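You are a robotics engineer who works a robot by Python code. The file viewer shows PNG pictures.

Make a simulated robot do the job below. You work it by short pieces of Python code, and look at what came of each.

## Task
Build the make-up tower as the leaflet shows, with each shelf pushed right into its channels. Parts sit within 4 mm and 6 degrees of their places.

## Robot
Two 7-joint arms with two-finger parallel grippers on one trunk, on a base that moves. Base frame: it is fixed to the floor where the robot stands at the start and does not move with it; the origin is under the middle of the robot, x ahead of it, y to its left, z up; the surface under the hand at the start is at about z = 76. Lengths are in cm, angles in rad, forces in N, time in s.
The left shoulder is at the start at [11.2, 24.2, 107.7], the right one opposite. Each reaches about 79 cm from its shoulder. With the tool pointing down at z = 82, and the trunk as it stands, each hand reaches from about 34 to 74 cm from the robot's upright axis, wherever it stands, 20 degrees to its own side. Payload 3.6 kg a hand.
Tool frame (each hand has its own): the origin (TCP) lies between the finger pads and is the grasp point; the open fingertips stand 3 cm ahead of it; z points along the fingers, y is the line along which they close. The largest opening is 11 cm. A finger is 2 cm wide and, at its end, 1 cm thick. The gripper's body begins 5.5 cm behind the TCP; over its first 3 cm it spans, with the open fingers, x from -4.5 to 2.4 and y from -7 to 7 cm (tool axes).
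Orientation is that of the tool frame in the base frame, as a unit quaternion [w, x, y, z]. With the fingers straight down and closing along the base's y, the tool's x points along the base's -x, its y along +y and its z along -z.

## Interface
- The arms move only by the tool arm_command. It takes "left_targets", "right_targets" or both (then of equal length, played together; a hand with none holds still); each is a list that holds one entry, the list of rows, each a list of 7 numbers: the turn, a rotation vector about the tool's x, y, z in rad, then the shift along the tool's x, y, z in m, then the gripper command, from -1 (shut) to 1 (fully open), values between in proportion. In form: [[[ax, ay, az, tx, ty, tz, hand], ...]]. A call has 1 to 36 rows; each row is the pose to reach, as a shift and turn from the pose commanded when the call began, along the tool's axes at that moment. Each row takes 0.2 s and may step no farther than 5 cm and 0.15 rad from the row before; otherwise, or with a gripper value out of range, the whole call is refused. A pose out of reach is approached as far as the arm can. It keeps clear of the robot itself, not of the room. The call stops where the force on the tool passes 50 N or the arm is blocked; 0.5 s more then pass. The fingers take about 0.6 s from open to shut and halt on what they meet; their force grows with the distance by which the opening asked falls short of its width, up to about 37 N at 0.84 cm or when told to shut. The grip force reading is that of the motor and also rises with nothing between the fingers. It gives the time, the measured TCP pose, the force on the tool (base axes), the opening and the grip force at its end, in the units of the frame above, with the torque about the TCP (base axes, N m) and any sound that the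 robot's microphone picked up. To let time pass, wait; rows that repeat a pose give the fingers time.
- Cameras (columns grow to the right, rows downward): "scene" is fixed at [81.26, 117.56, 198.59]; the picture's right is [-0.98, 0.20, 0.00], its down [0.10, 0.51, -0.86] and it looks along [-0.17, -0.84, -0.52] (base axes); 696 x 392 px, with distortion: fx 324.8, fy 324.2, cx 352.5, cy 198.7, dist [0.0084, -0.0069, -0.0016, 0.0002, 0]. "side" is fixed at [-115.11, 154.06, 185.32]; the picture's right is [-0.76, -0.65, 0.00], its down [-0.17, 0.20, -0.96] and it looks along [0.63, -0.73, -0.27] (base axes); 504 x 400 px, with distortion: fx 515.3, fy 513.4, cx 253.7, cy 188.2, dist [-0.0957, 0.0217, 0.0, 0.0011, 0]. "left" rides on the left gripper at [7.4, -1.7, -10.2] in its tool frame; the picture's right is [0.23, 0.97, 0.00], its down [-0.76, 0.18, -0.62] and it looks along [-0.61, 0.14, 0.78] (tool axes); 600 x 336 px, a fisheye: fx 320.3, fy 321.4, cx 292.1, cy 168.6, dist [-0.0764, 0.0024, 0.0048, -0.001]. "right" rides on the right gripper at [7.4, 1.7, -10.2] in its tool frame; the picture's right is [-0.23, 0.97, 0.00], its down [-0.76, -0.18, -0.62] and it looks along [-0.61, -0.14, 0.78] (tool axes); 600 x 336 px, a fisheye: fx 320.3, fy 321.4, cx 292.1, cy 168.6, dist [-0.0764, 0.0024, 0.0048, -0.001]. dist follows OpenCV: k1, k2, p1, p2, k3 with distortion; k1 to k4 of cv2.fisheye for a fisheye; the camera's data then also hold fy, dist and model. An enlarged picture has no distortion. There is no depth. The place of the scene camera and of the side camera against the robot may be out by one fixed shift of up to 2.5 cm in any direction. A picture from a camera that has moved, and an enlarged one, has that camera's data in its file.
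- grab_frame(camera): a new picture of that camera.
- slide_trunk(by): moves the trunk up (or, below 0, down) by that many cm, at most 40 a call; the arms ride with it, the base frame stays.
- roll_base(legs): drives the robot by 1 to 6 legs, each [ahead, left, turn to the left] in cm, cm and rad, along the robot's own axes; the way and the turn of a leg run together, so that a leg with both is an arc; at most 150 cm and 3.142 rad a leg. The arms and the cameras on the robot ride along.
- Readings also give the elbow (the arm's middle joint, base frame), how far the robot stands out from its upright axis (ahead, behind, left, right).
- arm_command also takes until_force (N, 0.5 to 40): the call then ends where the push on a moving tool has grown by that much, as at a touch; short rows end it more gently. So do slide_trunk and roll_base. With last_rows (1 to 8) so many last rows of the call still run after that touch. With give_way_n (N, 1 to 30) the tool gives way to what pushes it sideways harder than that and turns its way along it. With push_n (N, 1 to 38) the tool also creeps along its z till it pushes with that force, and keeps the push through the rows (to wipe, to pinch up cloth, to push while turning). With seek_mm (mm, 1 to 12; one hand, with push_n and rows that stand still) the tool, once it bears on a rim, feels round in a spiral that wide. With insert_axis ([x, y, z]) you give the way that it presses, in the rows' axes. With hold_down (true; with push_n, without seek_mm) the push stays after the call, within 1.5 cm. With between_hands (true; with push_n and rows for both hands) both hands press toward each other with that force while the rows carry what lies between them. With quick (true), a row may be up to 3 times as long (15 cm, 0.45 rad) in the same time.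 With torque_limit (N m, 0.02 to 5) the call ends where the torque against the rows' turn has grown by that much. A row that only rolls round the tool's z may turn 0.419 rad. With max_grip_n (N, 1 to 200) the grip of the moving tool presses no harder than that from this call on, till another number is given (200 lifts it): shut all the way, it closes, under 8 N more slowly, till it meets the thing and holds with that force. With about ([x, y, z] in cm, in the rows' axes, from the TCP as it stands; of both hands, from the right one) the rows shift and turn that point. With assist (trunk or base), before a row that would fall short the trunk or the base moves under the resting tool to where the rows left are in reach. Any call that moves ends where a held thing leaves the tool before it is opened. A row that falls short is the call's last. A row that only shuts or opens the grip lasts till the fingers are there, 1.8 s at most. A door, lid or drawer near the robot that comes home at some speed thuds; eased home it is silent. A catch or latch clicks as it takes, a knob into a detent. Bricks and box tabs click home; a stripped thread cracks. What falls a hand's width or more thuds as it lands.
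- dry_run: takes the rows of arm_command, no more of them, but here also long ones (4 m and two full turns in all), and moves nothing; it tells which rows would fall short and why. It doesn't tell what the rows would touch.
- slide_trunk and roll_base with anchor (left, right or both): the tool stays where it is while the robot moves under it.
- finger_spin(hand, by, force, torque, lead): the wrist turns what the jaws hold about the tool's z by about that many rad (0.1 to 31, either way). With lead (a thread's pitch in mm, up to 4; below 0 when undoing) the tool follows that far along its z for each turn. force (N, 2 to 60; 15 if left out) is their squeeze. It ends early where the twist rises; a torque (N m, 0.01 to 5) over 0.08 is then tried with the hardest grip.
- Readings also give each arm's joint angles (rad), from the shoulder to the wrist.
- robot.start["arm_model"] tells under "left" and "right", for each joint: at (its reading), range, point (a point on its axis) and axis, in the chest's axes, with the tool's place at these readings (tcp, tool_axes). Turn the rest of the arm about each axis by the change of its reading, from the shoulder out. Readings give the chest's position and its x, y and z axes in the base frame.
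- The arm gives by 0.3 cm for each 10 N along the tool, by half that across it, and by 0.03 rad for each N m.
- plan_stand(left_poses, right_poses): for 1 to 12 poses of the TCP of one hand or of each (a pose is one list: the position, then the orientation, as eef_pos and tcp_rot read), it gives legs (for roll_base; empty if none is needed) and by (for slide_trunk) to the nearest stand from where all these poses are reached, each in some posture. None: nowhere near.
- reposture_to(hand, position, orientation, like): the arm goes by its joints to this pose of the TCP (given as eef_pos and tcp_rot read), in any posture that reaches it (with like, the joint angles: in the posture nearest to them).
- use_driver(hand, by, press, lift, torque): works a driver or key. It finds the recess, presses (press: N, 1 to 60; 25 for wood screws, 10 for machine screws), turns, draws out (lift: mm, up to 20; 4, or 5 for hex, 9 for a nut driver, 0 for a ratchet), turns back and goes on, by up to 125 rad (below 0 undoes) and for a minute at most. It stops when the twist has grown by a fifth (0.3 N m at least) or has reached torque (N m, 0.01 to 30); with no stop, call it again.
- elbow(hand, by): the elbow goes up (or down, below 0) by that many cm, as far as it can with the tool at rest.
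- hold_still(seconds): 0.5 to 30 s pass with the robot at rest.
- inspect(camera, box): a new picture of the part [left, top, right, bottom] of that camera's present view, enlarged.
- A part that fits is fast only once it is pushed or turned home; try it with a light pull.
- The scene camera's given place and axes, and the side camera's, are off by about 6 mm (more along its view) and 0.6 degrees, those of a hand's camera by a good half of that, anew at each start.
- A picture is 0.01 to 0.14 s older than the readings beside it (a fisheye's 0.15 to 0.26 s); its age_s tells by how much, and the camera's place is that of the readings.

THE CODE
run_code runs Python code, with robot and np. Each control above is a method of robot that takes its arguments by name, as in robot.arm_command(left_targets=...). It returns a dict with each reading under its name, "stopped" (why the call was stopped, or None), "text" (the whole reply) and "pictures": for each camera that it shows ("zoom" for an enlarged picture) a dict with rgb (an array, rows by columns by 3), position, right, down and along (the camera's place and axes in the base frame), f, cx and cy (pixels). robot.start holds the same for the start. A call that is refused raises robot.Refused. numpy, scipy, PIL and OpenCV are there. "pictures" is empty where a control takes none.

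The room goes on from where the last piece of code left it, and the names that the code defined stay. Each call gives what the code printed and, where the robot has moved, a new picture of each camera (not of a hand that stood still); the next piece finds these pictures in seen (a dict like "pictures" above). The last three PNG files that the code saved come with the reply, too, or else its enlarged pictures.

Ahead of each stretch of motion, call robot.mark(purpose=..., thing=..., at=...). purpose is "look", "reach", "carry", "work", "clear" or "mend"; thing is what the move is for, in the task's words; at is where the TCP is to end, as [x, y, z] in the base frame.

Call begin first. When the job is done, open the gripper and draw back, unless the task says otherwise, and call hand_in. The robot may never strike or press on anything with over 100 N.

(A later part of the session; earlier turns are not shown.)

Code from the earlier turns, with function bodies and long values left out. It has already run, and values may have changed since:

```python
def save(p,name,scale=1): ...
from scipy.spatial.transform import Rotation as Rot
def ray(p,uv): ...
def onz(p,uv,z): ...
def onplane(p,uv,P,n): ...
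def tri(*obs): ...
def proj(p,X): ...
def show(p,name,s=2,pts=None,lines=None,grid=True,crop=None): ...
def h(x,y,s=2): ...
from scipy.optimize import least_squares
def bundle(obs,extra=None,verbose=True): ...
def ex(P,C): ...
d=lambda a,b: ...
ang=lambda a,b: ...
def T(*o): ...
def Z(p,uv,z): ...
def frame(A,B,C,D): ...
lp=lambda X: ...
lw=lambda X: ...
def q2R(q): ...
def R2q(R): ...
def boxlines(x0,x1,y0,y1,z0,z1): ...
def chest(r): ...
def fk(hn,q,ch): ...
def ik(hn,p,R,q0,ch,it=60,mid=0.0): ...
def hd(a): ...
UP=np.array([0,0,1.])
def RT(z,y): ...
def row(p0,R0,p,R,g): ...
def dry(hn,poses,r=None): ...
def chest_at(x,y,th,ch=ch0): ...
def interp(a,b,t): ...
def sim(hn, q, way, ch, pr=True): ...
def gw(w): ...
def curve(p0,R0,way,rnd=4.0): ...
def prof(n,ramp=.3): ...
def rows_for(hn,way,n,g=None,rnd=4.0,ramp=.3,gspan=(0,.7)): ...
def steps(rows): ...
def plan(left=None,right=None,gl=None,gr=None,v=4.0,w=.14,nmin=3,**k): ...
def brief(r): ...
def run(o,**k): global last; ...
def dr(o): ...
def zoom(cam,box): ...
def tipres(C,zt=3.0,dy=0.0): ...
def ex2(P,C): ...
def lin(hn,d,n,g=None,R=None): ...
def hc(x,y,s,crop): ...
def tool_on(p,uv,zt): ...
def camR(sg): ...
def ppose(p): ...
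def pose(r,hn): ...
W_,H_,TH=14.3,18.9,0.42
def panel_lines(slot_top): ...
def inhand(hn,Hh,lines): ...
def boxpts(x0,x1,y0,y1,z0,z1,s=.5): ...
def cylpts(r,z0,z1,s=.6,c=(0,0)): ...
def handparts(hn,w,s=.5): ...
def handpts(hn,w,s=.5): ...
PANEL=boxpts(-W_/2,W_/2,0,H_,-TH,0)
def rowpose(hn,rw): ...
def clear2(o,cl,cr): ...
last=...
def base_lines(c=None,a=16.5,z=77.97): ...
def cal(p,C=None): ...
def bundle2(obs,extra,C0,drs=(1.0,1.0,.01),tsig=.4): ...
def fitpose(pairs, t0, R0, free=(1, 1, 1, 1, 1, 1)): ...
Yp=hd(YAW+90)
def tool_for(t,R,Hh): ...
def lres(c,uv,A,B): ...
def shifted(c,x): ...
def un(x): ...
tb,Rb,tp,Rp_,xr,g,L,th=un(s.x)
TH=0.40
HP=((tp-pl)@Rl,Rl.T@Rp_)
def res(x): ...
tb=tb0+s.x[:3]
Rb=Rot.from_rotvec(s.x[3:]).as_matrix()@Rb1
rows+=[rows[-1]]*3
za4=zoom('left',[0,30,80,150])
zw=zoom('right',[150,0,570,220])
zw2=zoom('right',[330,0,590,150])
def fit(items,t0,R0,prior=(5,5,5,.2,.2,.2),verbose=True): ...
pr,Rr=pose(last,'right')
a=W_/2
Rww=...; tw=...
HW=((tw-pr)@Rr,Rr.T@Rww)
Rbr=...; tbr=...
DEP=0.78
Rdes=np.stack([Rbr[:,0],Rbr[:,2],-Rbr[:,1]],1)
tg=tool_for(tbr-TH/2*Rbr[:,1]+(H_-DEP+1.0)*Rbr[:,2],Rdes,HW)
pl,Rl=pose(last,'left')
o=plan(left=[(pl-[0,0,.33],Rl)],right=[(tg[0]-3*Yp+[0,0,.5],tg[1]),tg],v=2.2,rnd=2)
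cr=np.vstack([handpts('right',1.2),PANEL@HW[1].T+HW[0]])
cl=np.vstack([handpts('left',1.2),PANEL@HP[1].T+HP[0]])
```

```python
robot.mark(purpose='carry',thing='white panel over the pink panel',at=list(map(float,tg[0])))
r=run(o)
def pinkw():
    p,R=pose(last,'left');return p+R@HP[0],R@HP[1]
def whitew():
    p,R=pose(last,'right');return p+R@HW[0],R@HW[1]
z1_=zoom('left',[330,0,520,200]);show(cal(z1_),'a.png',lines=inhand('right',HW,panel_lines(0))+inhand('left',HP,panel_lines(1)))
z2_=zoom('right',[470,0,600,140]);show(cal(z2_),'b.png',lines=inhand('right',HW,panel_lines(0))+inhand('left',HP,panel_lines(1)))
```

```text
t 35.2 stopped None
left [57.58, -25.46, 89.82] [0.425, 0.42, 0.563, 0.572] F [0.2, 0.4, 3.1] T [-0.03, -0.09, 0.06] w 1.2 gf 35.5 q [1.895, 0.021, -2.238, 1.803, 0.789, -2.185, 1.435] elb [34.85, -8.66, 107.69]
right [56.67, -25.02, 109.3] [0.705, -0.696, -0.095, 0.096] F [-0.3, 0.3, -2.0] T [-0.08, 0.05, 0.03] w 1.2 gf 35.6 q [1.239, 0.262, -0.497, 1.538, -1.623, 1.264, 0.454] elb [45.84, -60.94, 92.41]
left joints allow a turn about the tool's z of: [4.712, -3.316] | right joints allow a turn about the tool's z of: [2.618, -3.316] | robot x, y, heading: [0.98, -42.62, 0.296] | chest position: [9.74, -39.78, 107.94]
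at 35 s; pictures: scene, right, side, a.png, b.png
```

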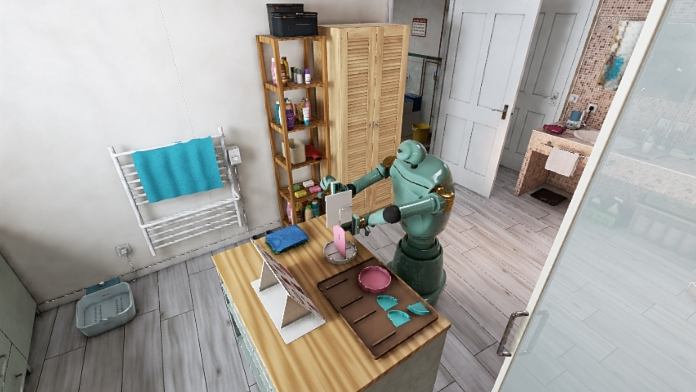

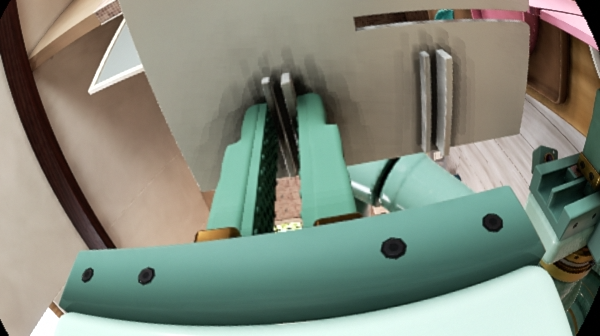

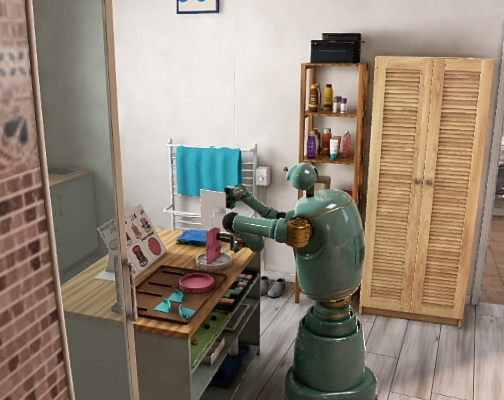

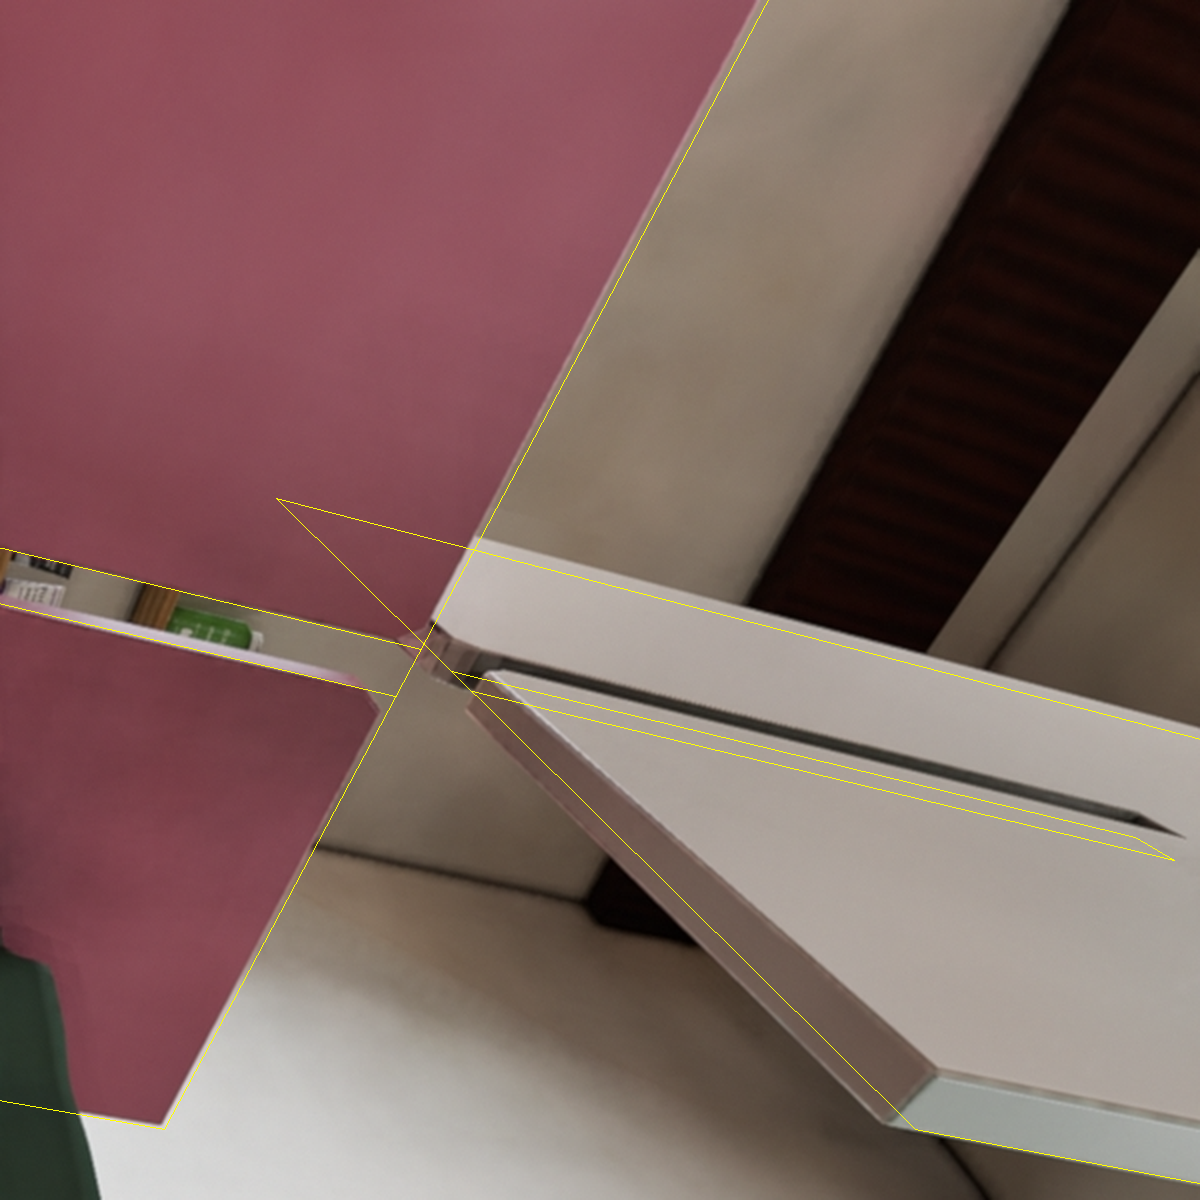

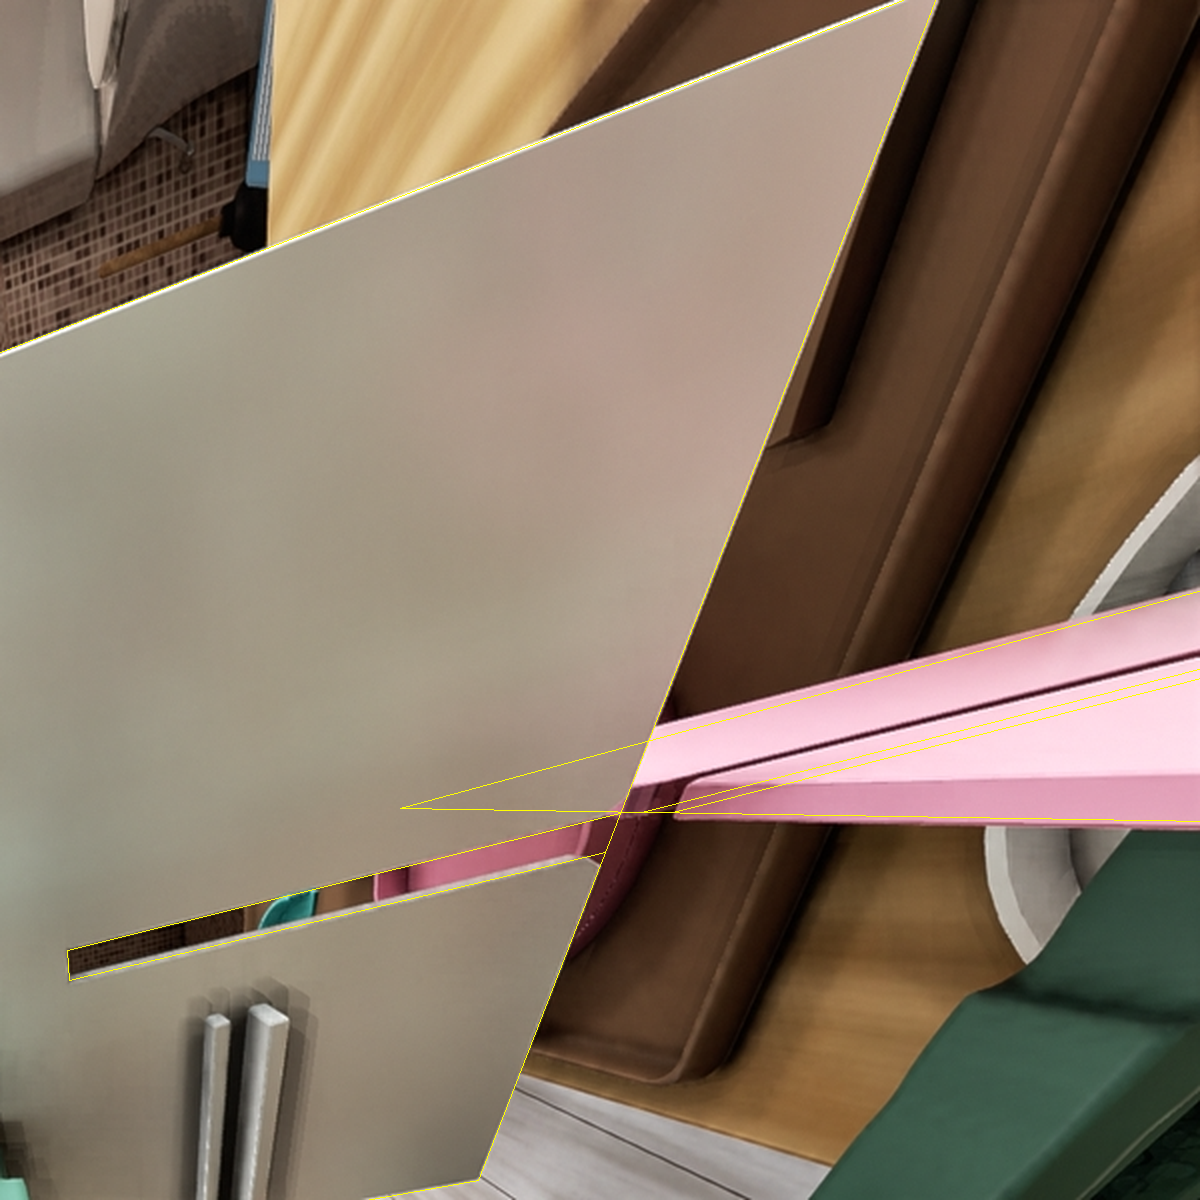

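```python
def ires(c,items,t,R):
    r=[]
    for it in items:
        M=[t+R@np.array(m,float) for m in it[1:]]
        r+=list(proj(c,M[0])[0]-h(*it[0])) if len(M)==1 else lres(c,h(*it[0]),*M)
    return r
def mv_(T0,x): return T0[0]+x[:3],Rot.from_rotvec(x[3:]).as_matrix()@T0[1]
c1,c2=cal(z1_),cal(z2_);P0,W0=pinkw(),whitew()
LP=[((161,1124),[a,H_,0]),((379,711),[.53,H_,0]),((431,623),[-.53,H_,0]),((756,0),[0,H_,0],[-a,H_,0]),((0,548),[-.28,10,0],[-.28,H_,0]),((397,641),[-.28,10,0],[-.28,H_,0]),((0,604),[.28,10,0],[.28,H_,0])]
LW=[((886,1123),[-a,0,0]),((938,1073),[-a,0,-TH]),((467,709),[-.53,0,0]),((492,674),[-.53,0,-TH]),((1141,812),[.28,9.45,-TH]),((1186,837),[-.28,9.45,-TH]),((478,538),[a,0,-TH],[a,9,-TH]),((1200,724),[a,0,-TH],[a,9,-TH]),((1200,1123),[-a,0,-TH],[-a,4,-TH]),((1200,1184),[-a,0,0],[-a,4,0])]
RP=[((1200,772),[0,H_,-TH],[3,H_,-TH]),((1200,829),[0,H_,0],[3,H_,0]),((688,783),[.53,H_,-TH]),((675,818),[.53,H_,0]),((655,726),[-a,H_,-TH],[-a,9,-TH]),((1200,588),[-a,H_,-TH],[-a,9,-TH]),((1200,651),[-.28,H_,-TH],[-.28,9,-TH]),((634,787),[-.28,H_,-TH],[-.28,9,-TH])]
def res(x):
    Pk=mv_(P0,x[:6]);Wh=mv_(W0,x[6:12])
    # right camera is rigid with the white panel
    dR=Wh[1]@W0[1].T;c=dict(c2);c['position']=Wh[0]+dR@(c2['position']-W0[0])
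    for k in('right','down','along'):c[k]=dR@c2[k]
    return np.array(ires(c1,LP,*Pk)+ires(c1,LW,*Wh)+ires(c,RP,*Pk)+list(x[:3]/.08)+list(x[3:6]/.005)+list(x[6:9]/.5)+list(x[9:]/.015))
s=least_squares(res,np.zeros(12),loss='soft_l1');print(s.fun.round(1),s.x)
Pk=mv_(P0,s.x[:6]);Wh=mv_(W0,s.x[6:12])
Rt=np.stack([-Pk[1][:,2],-Pk[1][:,0],Pk[1][:,1]],1);top=Pk[0]+Pk[1]@[0,H_,-TH/2]
for m in([0,0,-TH/2],[a,0,-TH/2],[-a,0,-TH/2],[0,9.45,-TH/2]): print(m,(Wh[0]+Wh[1]@m-top)@Rt)
print(Rt)
```

```text
[ 1.7  1.   1.4  0.7 -1.1  0.  -0.2  0.6  0.4  0.7  0.6 -0.9 -2.2  1.2  0.3 -0.3 -2.3 -0.2  1.8  0.9 -0.7 -0.5  0.3 -0.4 -2.5  1.7 -0.3  2.7  0.7
  2.1  0.8 -0.3 -1.3  0.9  0.8 -1.8 -1.1 -0.9 -0.3 -1.2  1.7 -0.6  0.4 -0.2 -0.  -0.1 -0.2 -0.7] [-0.088 -0.07  -0.02  -0.006  0.009 -0.003  0.187 -0.11  -0.013 -0.002 -0.003 -0.011]
[0, 0, -0.2] [-0.311  0.123  0.53 ]
[7.15, 0, -0.2] [6.839 0.042 0.529]
[-7.15, 0, -0.2] [-7.46   0.204  0.531]
[0, 9.45, -0.2] [-0.31   0.062  9.98 ]
[[ 0.96  -0.28  -0.001]
 [ 0.28   0.96   0.   ]
 [ 0.001 -0.     1.   ]]
at 35 s; pictures: none, as the robot has not moved
```

```python
pr,Rr=pose(last,'right')
# correction as a rigid motion, applied to the reading of the tool
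Rdes=np.stack([Rt[:,0],Rt[:,2],-Rt[:,1]],1);tdes=top-TH/2*Rt[:,1]+0.4*Rt[:,2]
dR=Rdes@Wh[1].T;grip=Wh[0]+Wh[1]@(HW[1].T@-HW[0]);dp=tdes+dR@(grip-Wh[0])-grip
print(dp,Rot.from_matrix(dR).as_rotvec())
p1,R1=pr+dp,dR@Rr
zs_=np.cumsum([.15,.15,.15,.15,.2,.2,.3,.3,.4,.4,.5,.5,.5,.5,.5,.4])
rows=[row(pr,Rr,pr+dp*.6,R1,-1),row(pr,Rr,p1,R1,-1)]+[row(pr,Rr,p1-UP*d,R1,-1) for d in zs_]
robot.mark(purpose='work',thing='slide the white panel down into the pink panel',at=list(map(float,p1-UP*zs_[-1])))
r=run({'right_targets':[rows]},until_force=4)
z1_=zoom('left',[200,0,460,200]);show(cal(z1_),'a.png',s=1.5)
z2_=zoom('right',[330,0,600,140]);show(cal(z2_),'b.png',s=1.5)
```

```text
[ 0.355  0.018 -0.109] [-0.006 -0.002  0.011]
t 39.3 stopped None
left [57.58, -25.48, 89.81] [0.425, 0.42, 0.562, 0.572] F [-0.5, 0.6, 2.5] T [-0.05, -0.13, 0.05] w 1.2 gf 35.2 q [1.895, 0.019, -2.238, 1.803, 0.787, -2.185, 1.435] elb [34.85, -8.66, 107.69]
right [57.27, -25.13, 104.0] [0.702, -0.698, -0.099, 0.099] F [-0.5, -0.1, -2.1] T [-0.04, 0.04, -0.03] w 1.2 gf 36.1 q [1.154, 0.272, -0.518, 1.499, -1.583, 1.274, 0.307] elb [44.71, -61.65, 90.15]
right joints allow a turn about the tool's z of: [2.618, -3.316] | robot x, y, heading: [0.99, -42.62, 0.296] | chest position: [9.73, -39.77, 107.94]
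at 39 s; pictures: scene, right, side, a.png, b.png
```

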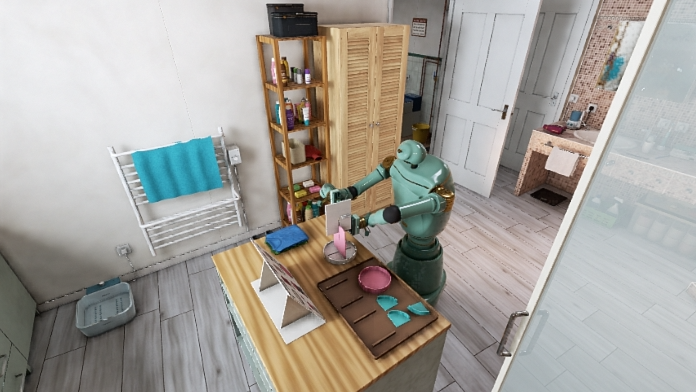

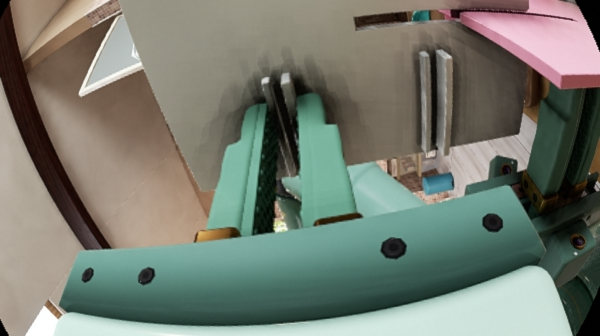

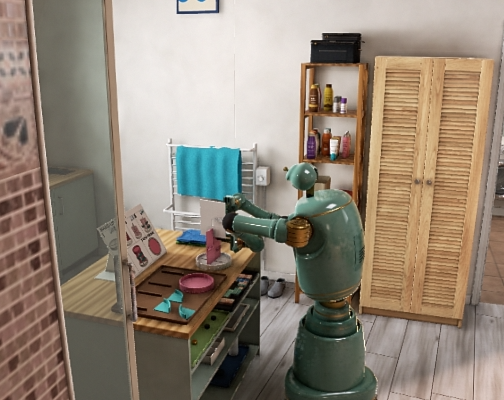

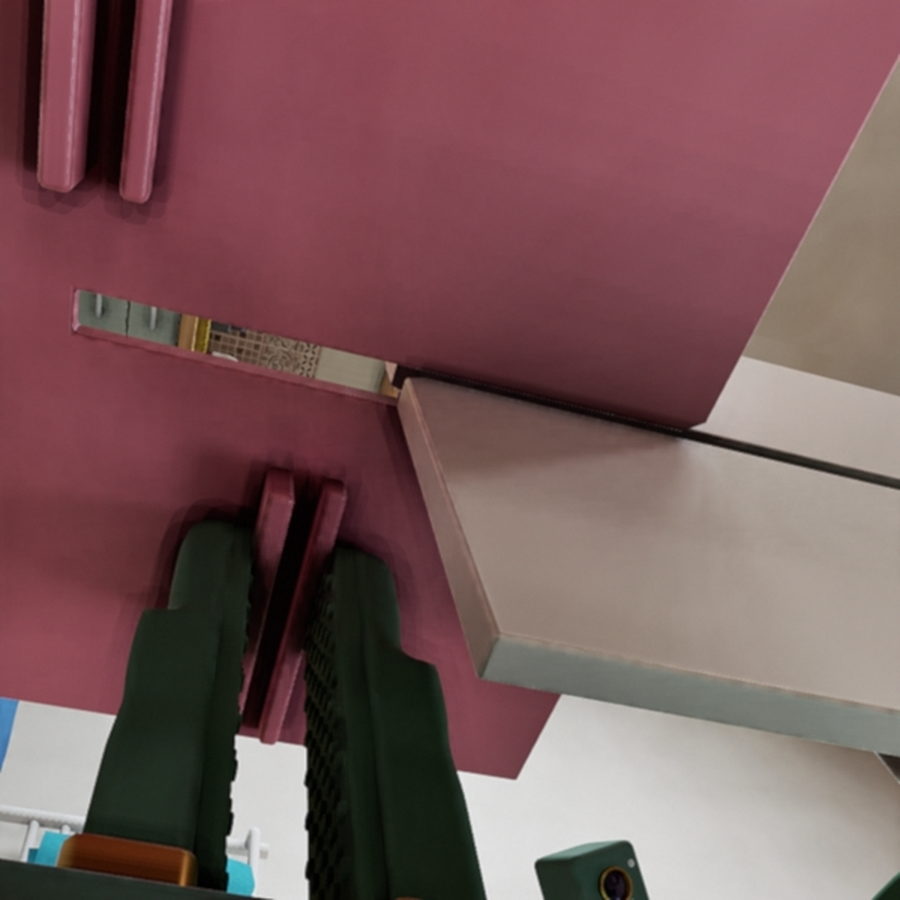

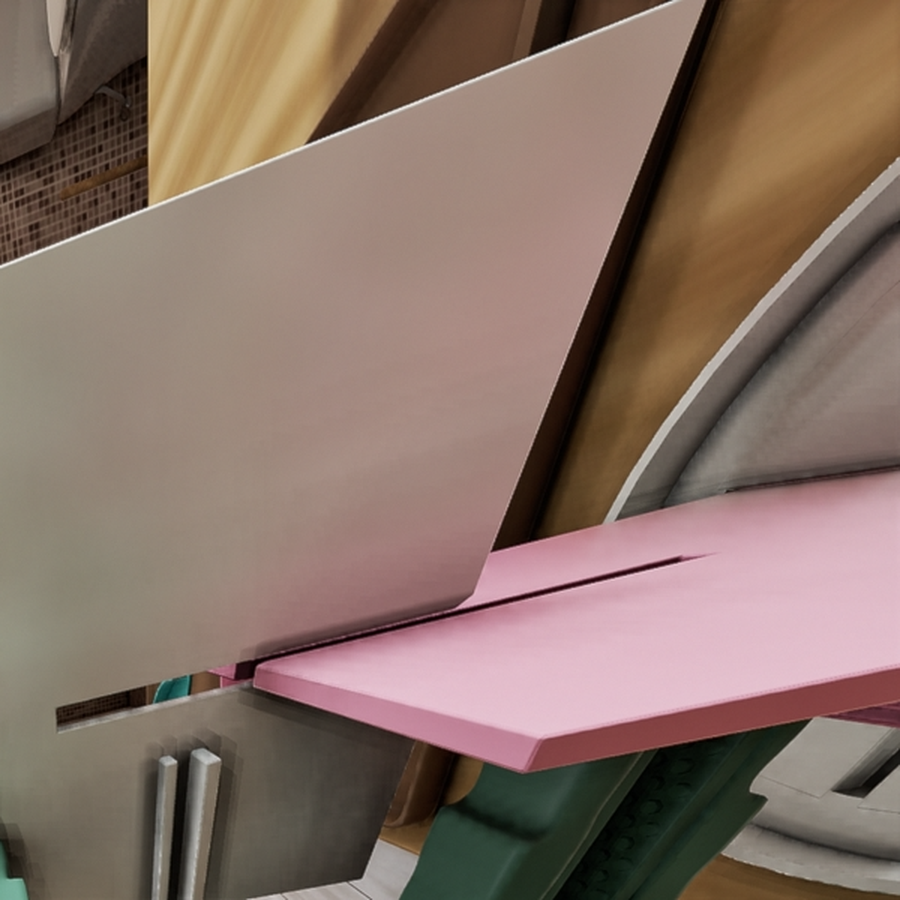

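```python
pr,Rr=pose(last,'right')
zs_=np.cumsum([.4,.5,.5,.5,.5,.5,.4,.3,.25,.2,.2,.2,.2,.25,.3,.4,.5,.5,.5,.4])
rows=[row(pr,Rr,pr-UP*d,Rr,-1) for d in zs_];print(zs_[-1])
dr({'right_targets':[rows]})
robot.mark(purpose='work',thing='slide the white panel down into the pink panel',at=list(map(float,pr-UP*zs_[-1])))
r=run({'right_targets':[rows]},until_force=5)
z1_=zoom('left',[60,0,460,200]);show(cal(z1_),'a.png',s=1.5)
z2_=zoom('right',[330,0,600,140]);show(cal(z2_),'b.png',s=1.5)
```

```text
7.500000000000001
20 rows: every row is in reach
t 43.6 stopped None
left [57.59, -25.49, 89.81] [0.425, 0.42, 0.562, 0.572] F [0.9, 0.4, 2.6] T [-0.07, -0.13, -0.04] w 1.2 gf 34.9 q [1.895, 0.019, -2.239, 1.801, 0.785, -2.183, 1.435] elb [34.85, -8.66, 107.69]
right [57.15, -25.19, 96.56] [0.702, -0.698, -0.099, 0.1] F [0.1, 0.2, -2.5] T [-0.12, 0.13, -0.02] w 1.2 gf 36.2 q [1.025, 0.262, -0.529, 1.44, -1.564, 1.285, 0.113] elb [42.47, -61.98, 87.12]
right joints allow a turn about the tool's z of: [2.793, -2.967] | robot x, y, heading: [0.99, -42.62, 0.296] | chest position: [9.73, -39.78, 107.95]
at 44 s; pictures: scene, right, side, a.png, b.png
```

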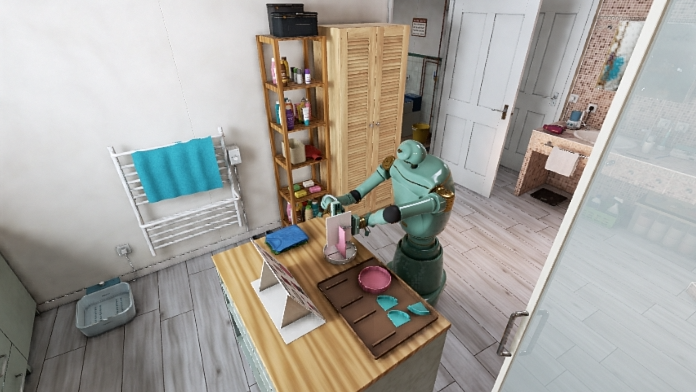

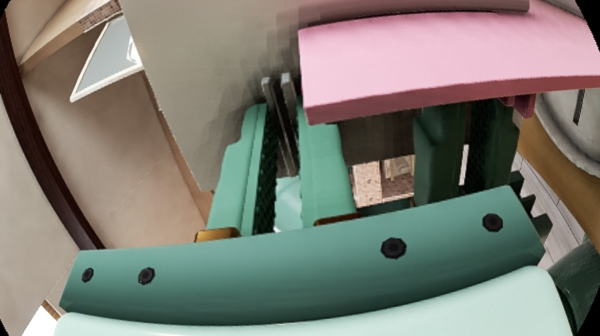

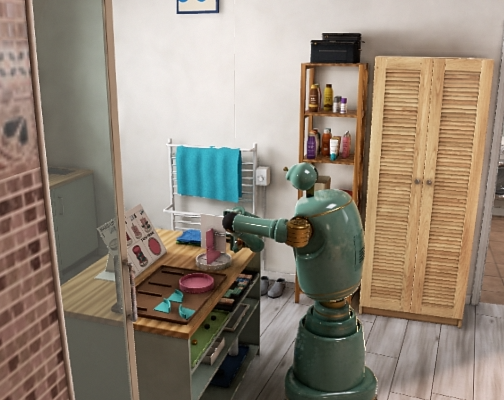

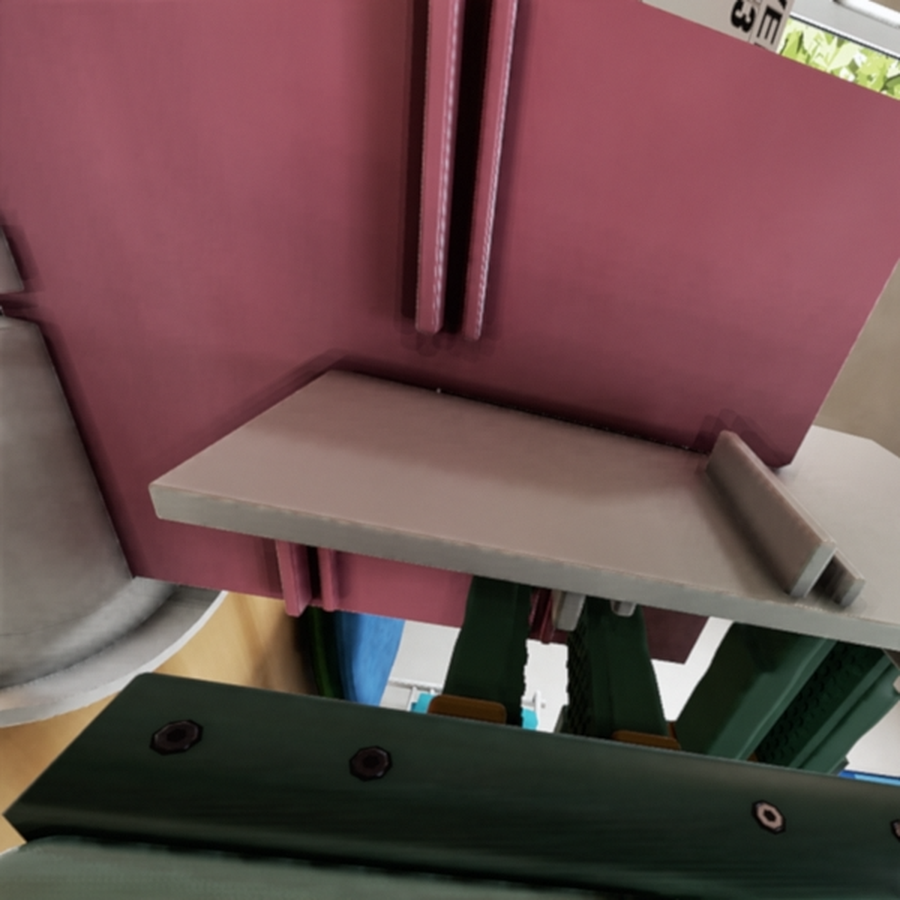

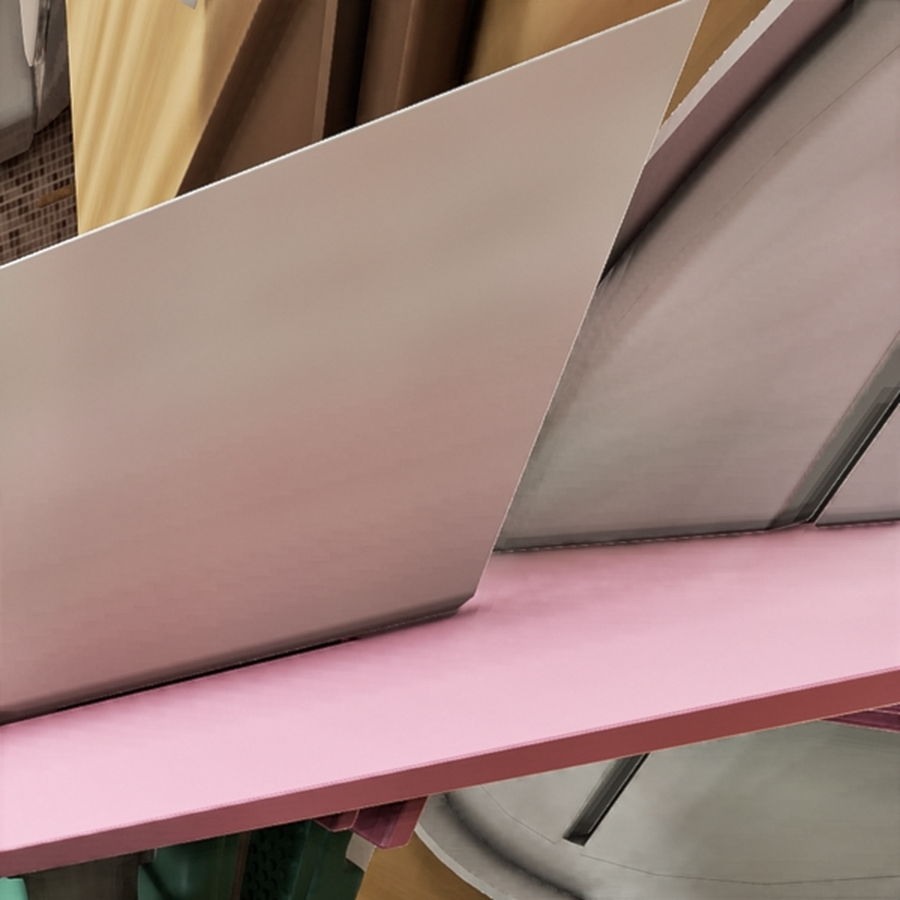

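```python
pl,Rl=pose(last,'left');pr,Rr=pose(last,'right')
go=gw(2.6)
Lr=[row(pl,Rl,pl,Rl,gw(1.6)),row(pl,Rl,pl+[0,0,.1],Rl,gw(2.2)),row(pl,Rl,pl+[0,0,.1],Rl,go),row(pl,Rl,pl+[0,0,.1],Rl,go)]+[row(pl,Rl,pl+[0,0,.1]-Rl[:,2]*9*s_,Rl,go) for s_ in prof(7)]
Rr_=[row(pr,Rr,pr,Rr,-1)]*9+[row(pr,Rr,pr-UP*5.5*s_,Rr,-1) for s_ in prof(10)]
Lr+=[Lr[-1]]*(len(Rr_)-len(Lr))
o={'left_targets':[Lr],'right_targets':[Rr_]};dr(o)
robot.mark(purpose='clear',thing='left hand off the pink panel, white panel on down',at=list(map(float,pl-Rl[:,2]*9)))
r=run(o)
z1_=zoom('left',[60,0,260,130]);show(cal(z1_),'a.png')
z2_=zoom('right',[480,0,600,110]);show(cal(z2_),'b.png')
```

```text
19 rows: every row is in reach
t 48.8 stopped None
left [48.96, -27.94, 89.76] [0.424, 0.421, 0.564, 0.569] F [-0.2, 0.5, 1.2] T [-0.01, 0.03, -0.01] w 2.53 gf 0.0 q [1.602, 0.127, -2.011, 2.058, 0.867, -2.728, 1.487] elb [32.83, -6.04, 99.16]
right [57.18, -25.26, 90.9] [0.701, -0.699, -0.101, 0.099] F [-1.2, -1.1, -2.1] T [-0.1, 0.08, -0.01] w 1.2 gf 35.5 q [0.962, 0.253, -0.552, 1.351, -1.531, 1.3, -0.056] elb [40.87, -62.25, 85.44]
left joints allow a turn about the tool's z of: [4.712, -3.316] | right joints allow a turn about the tool's z of: [3.142, -2.793] | robot x, y, heading: [0.99, -42.62, 0.296] | chest position: [9.75, -39.78, 107.95]
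at 49 s; pictures: scene, right, left, side, a.png, b.png
```

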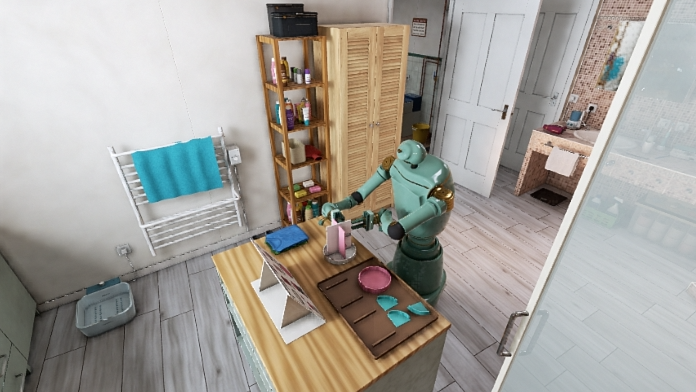

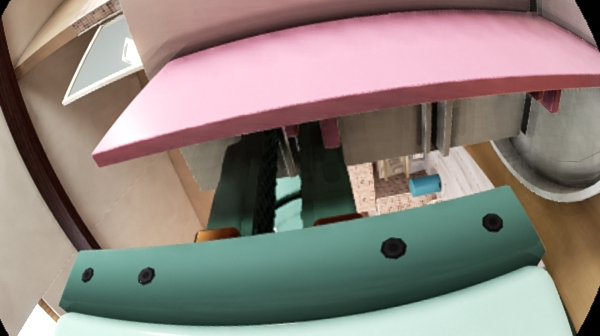

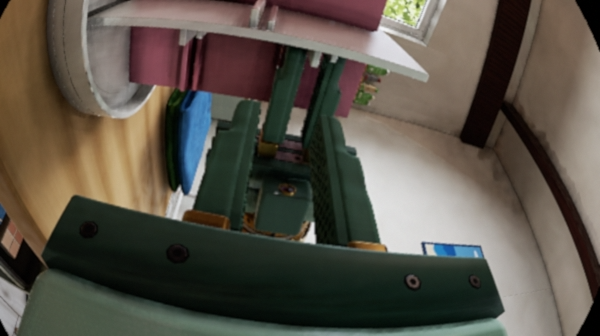

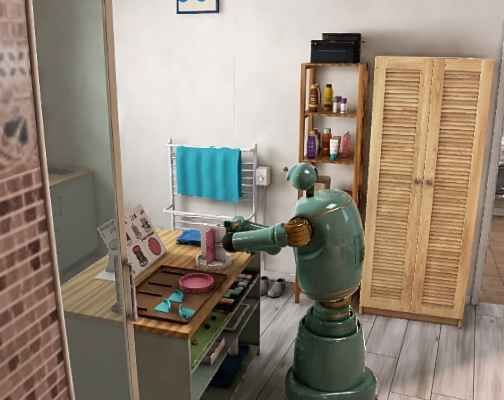

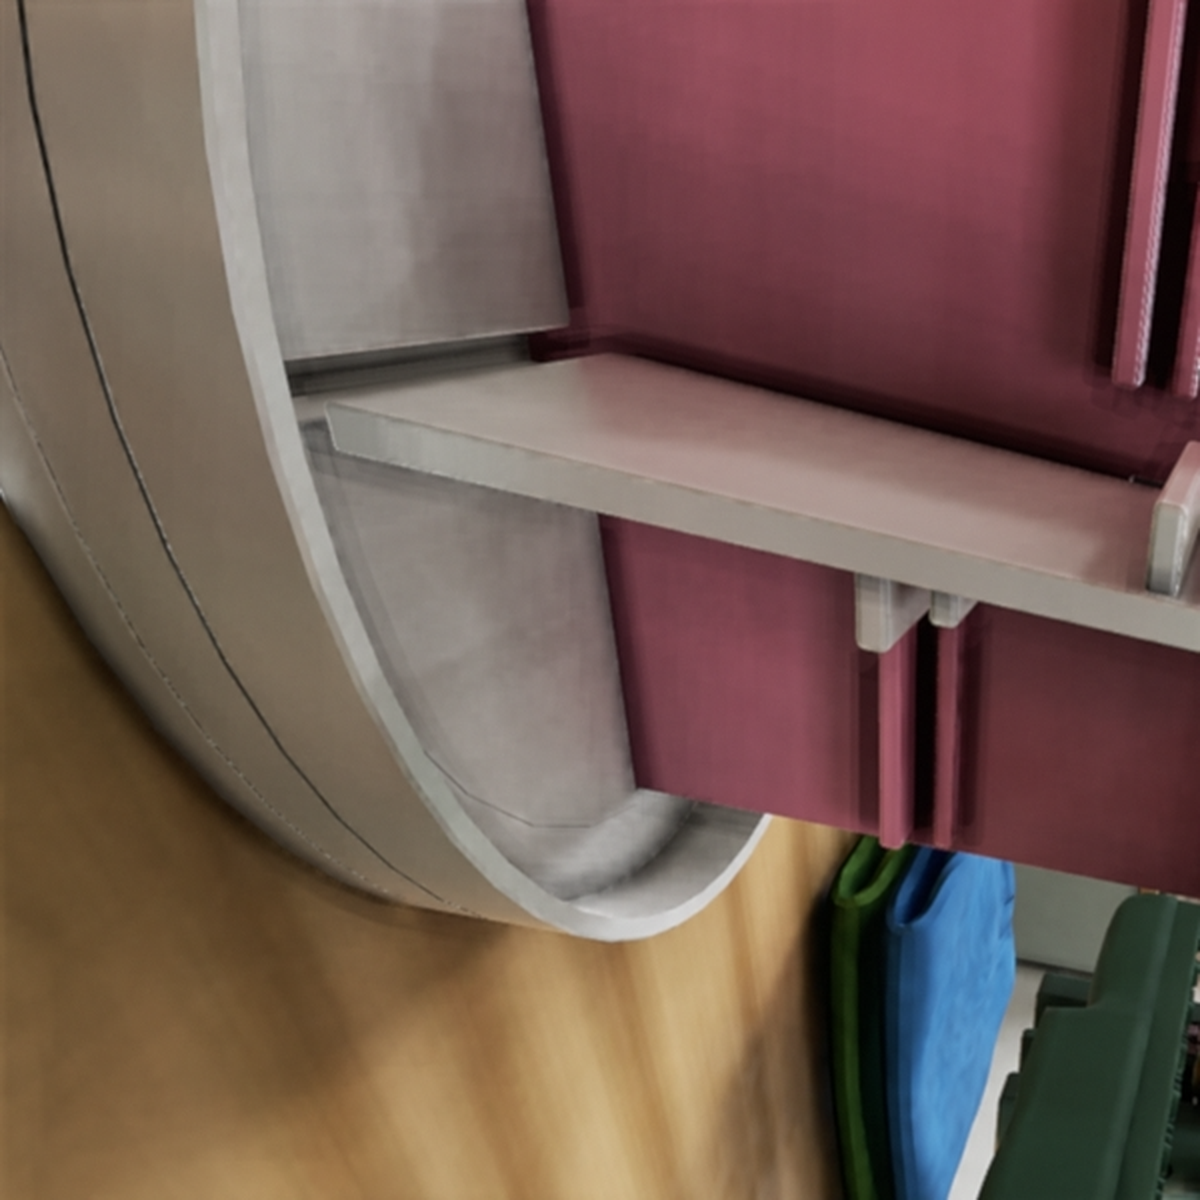

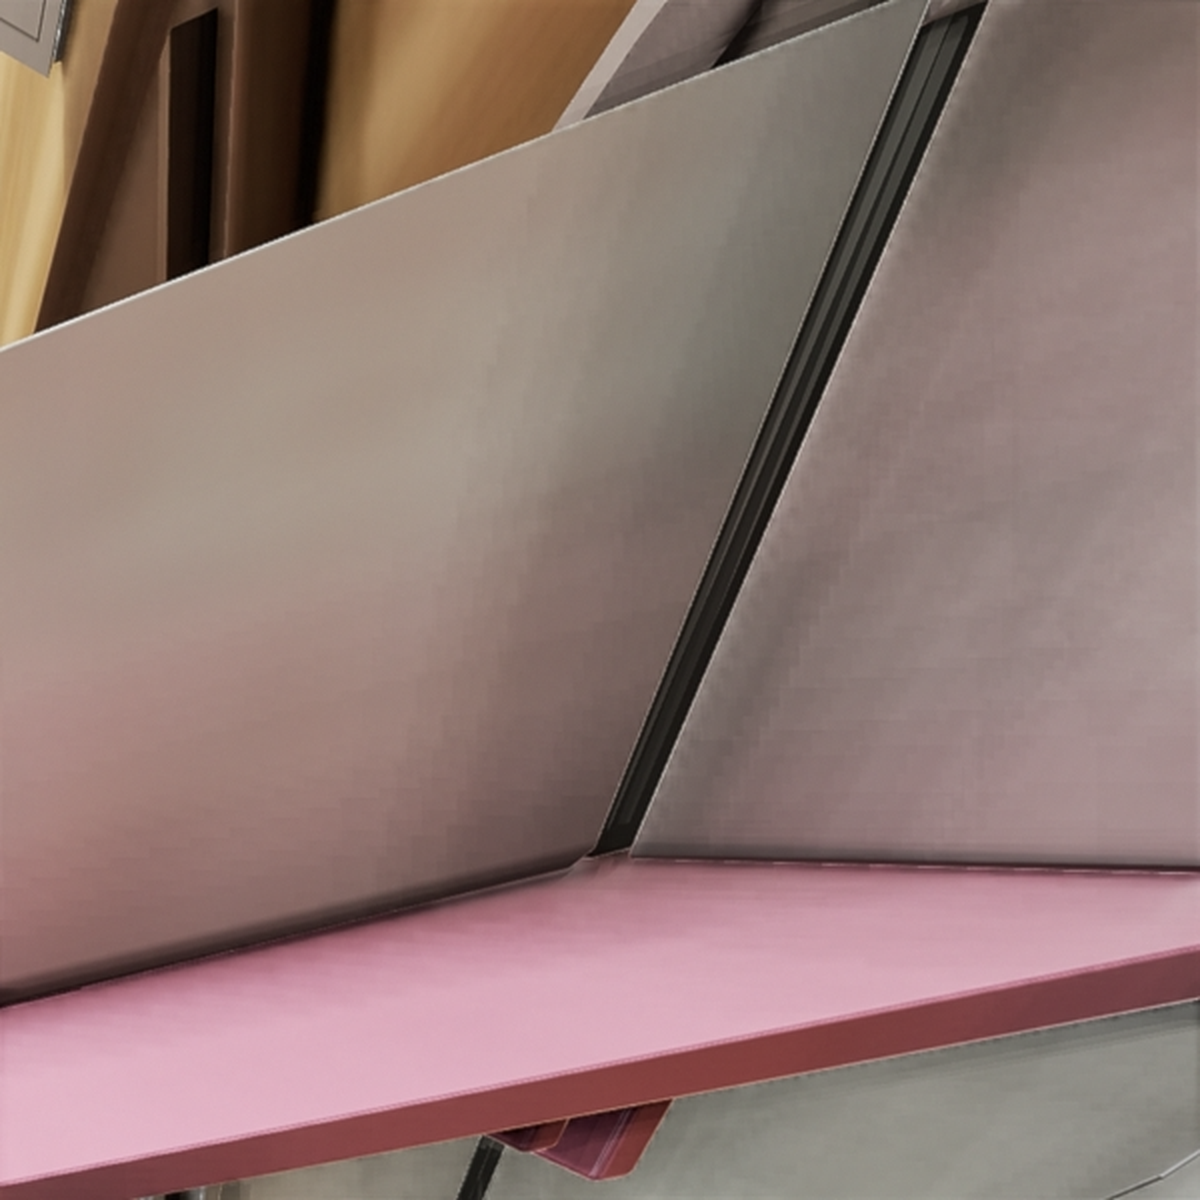

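```python
z3_=zoom('right',[490,85,560,155]);show(z3_,'a.png')
z4_=zoom('left',[70,0,150,60]);show(z4_,'b.png')
z5_=zoom('right',[520,0,600,40]);show(z5_,'c.png')
```

```text
at 49 s; pictures: a.png, b.png, c.png
```

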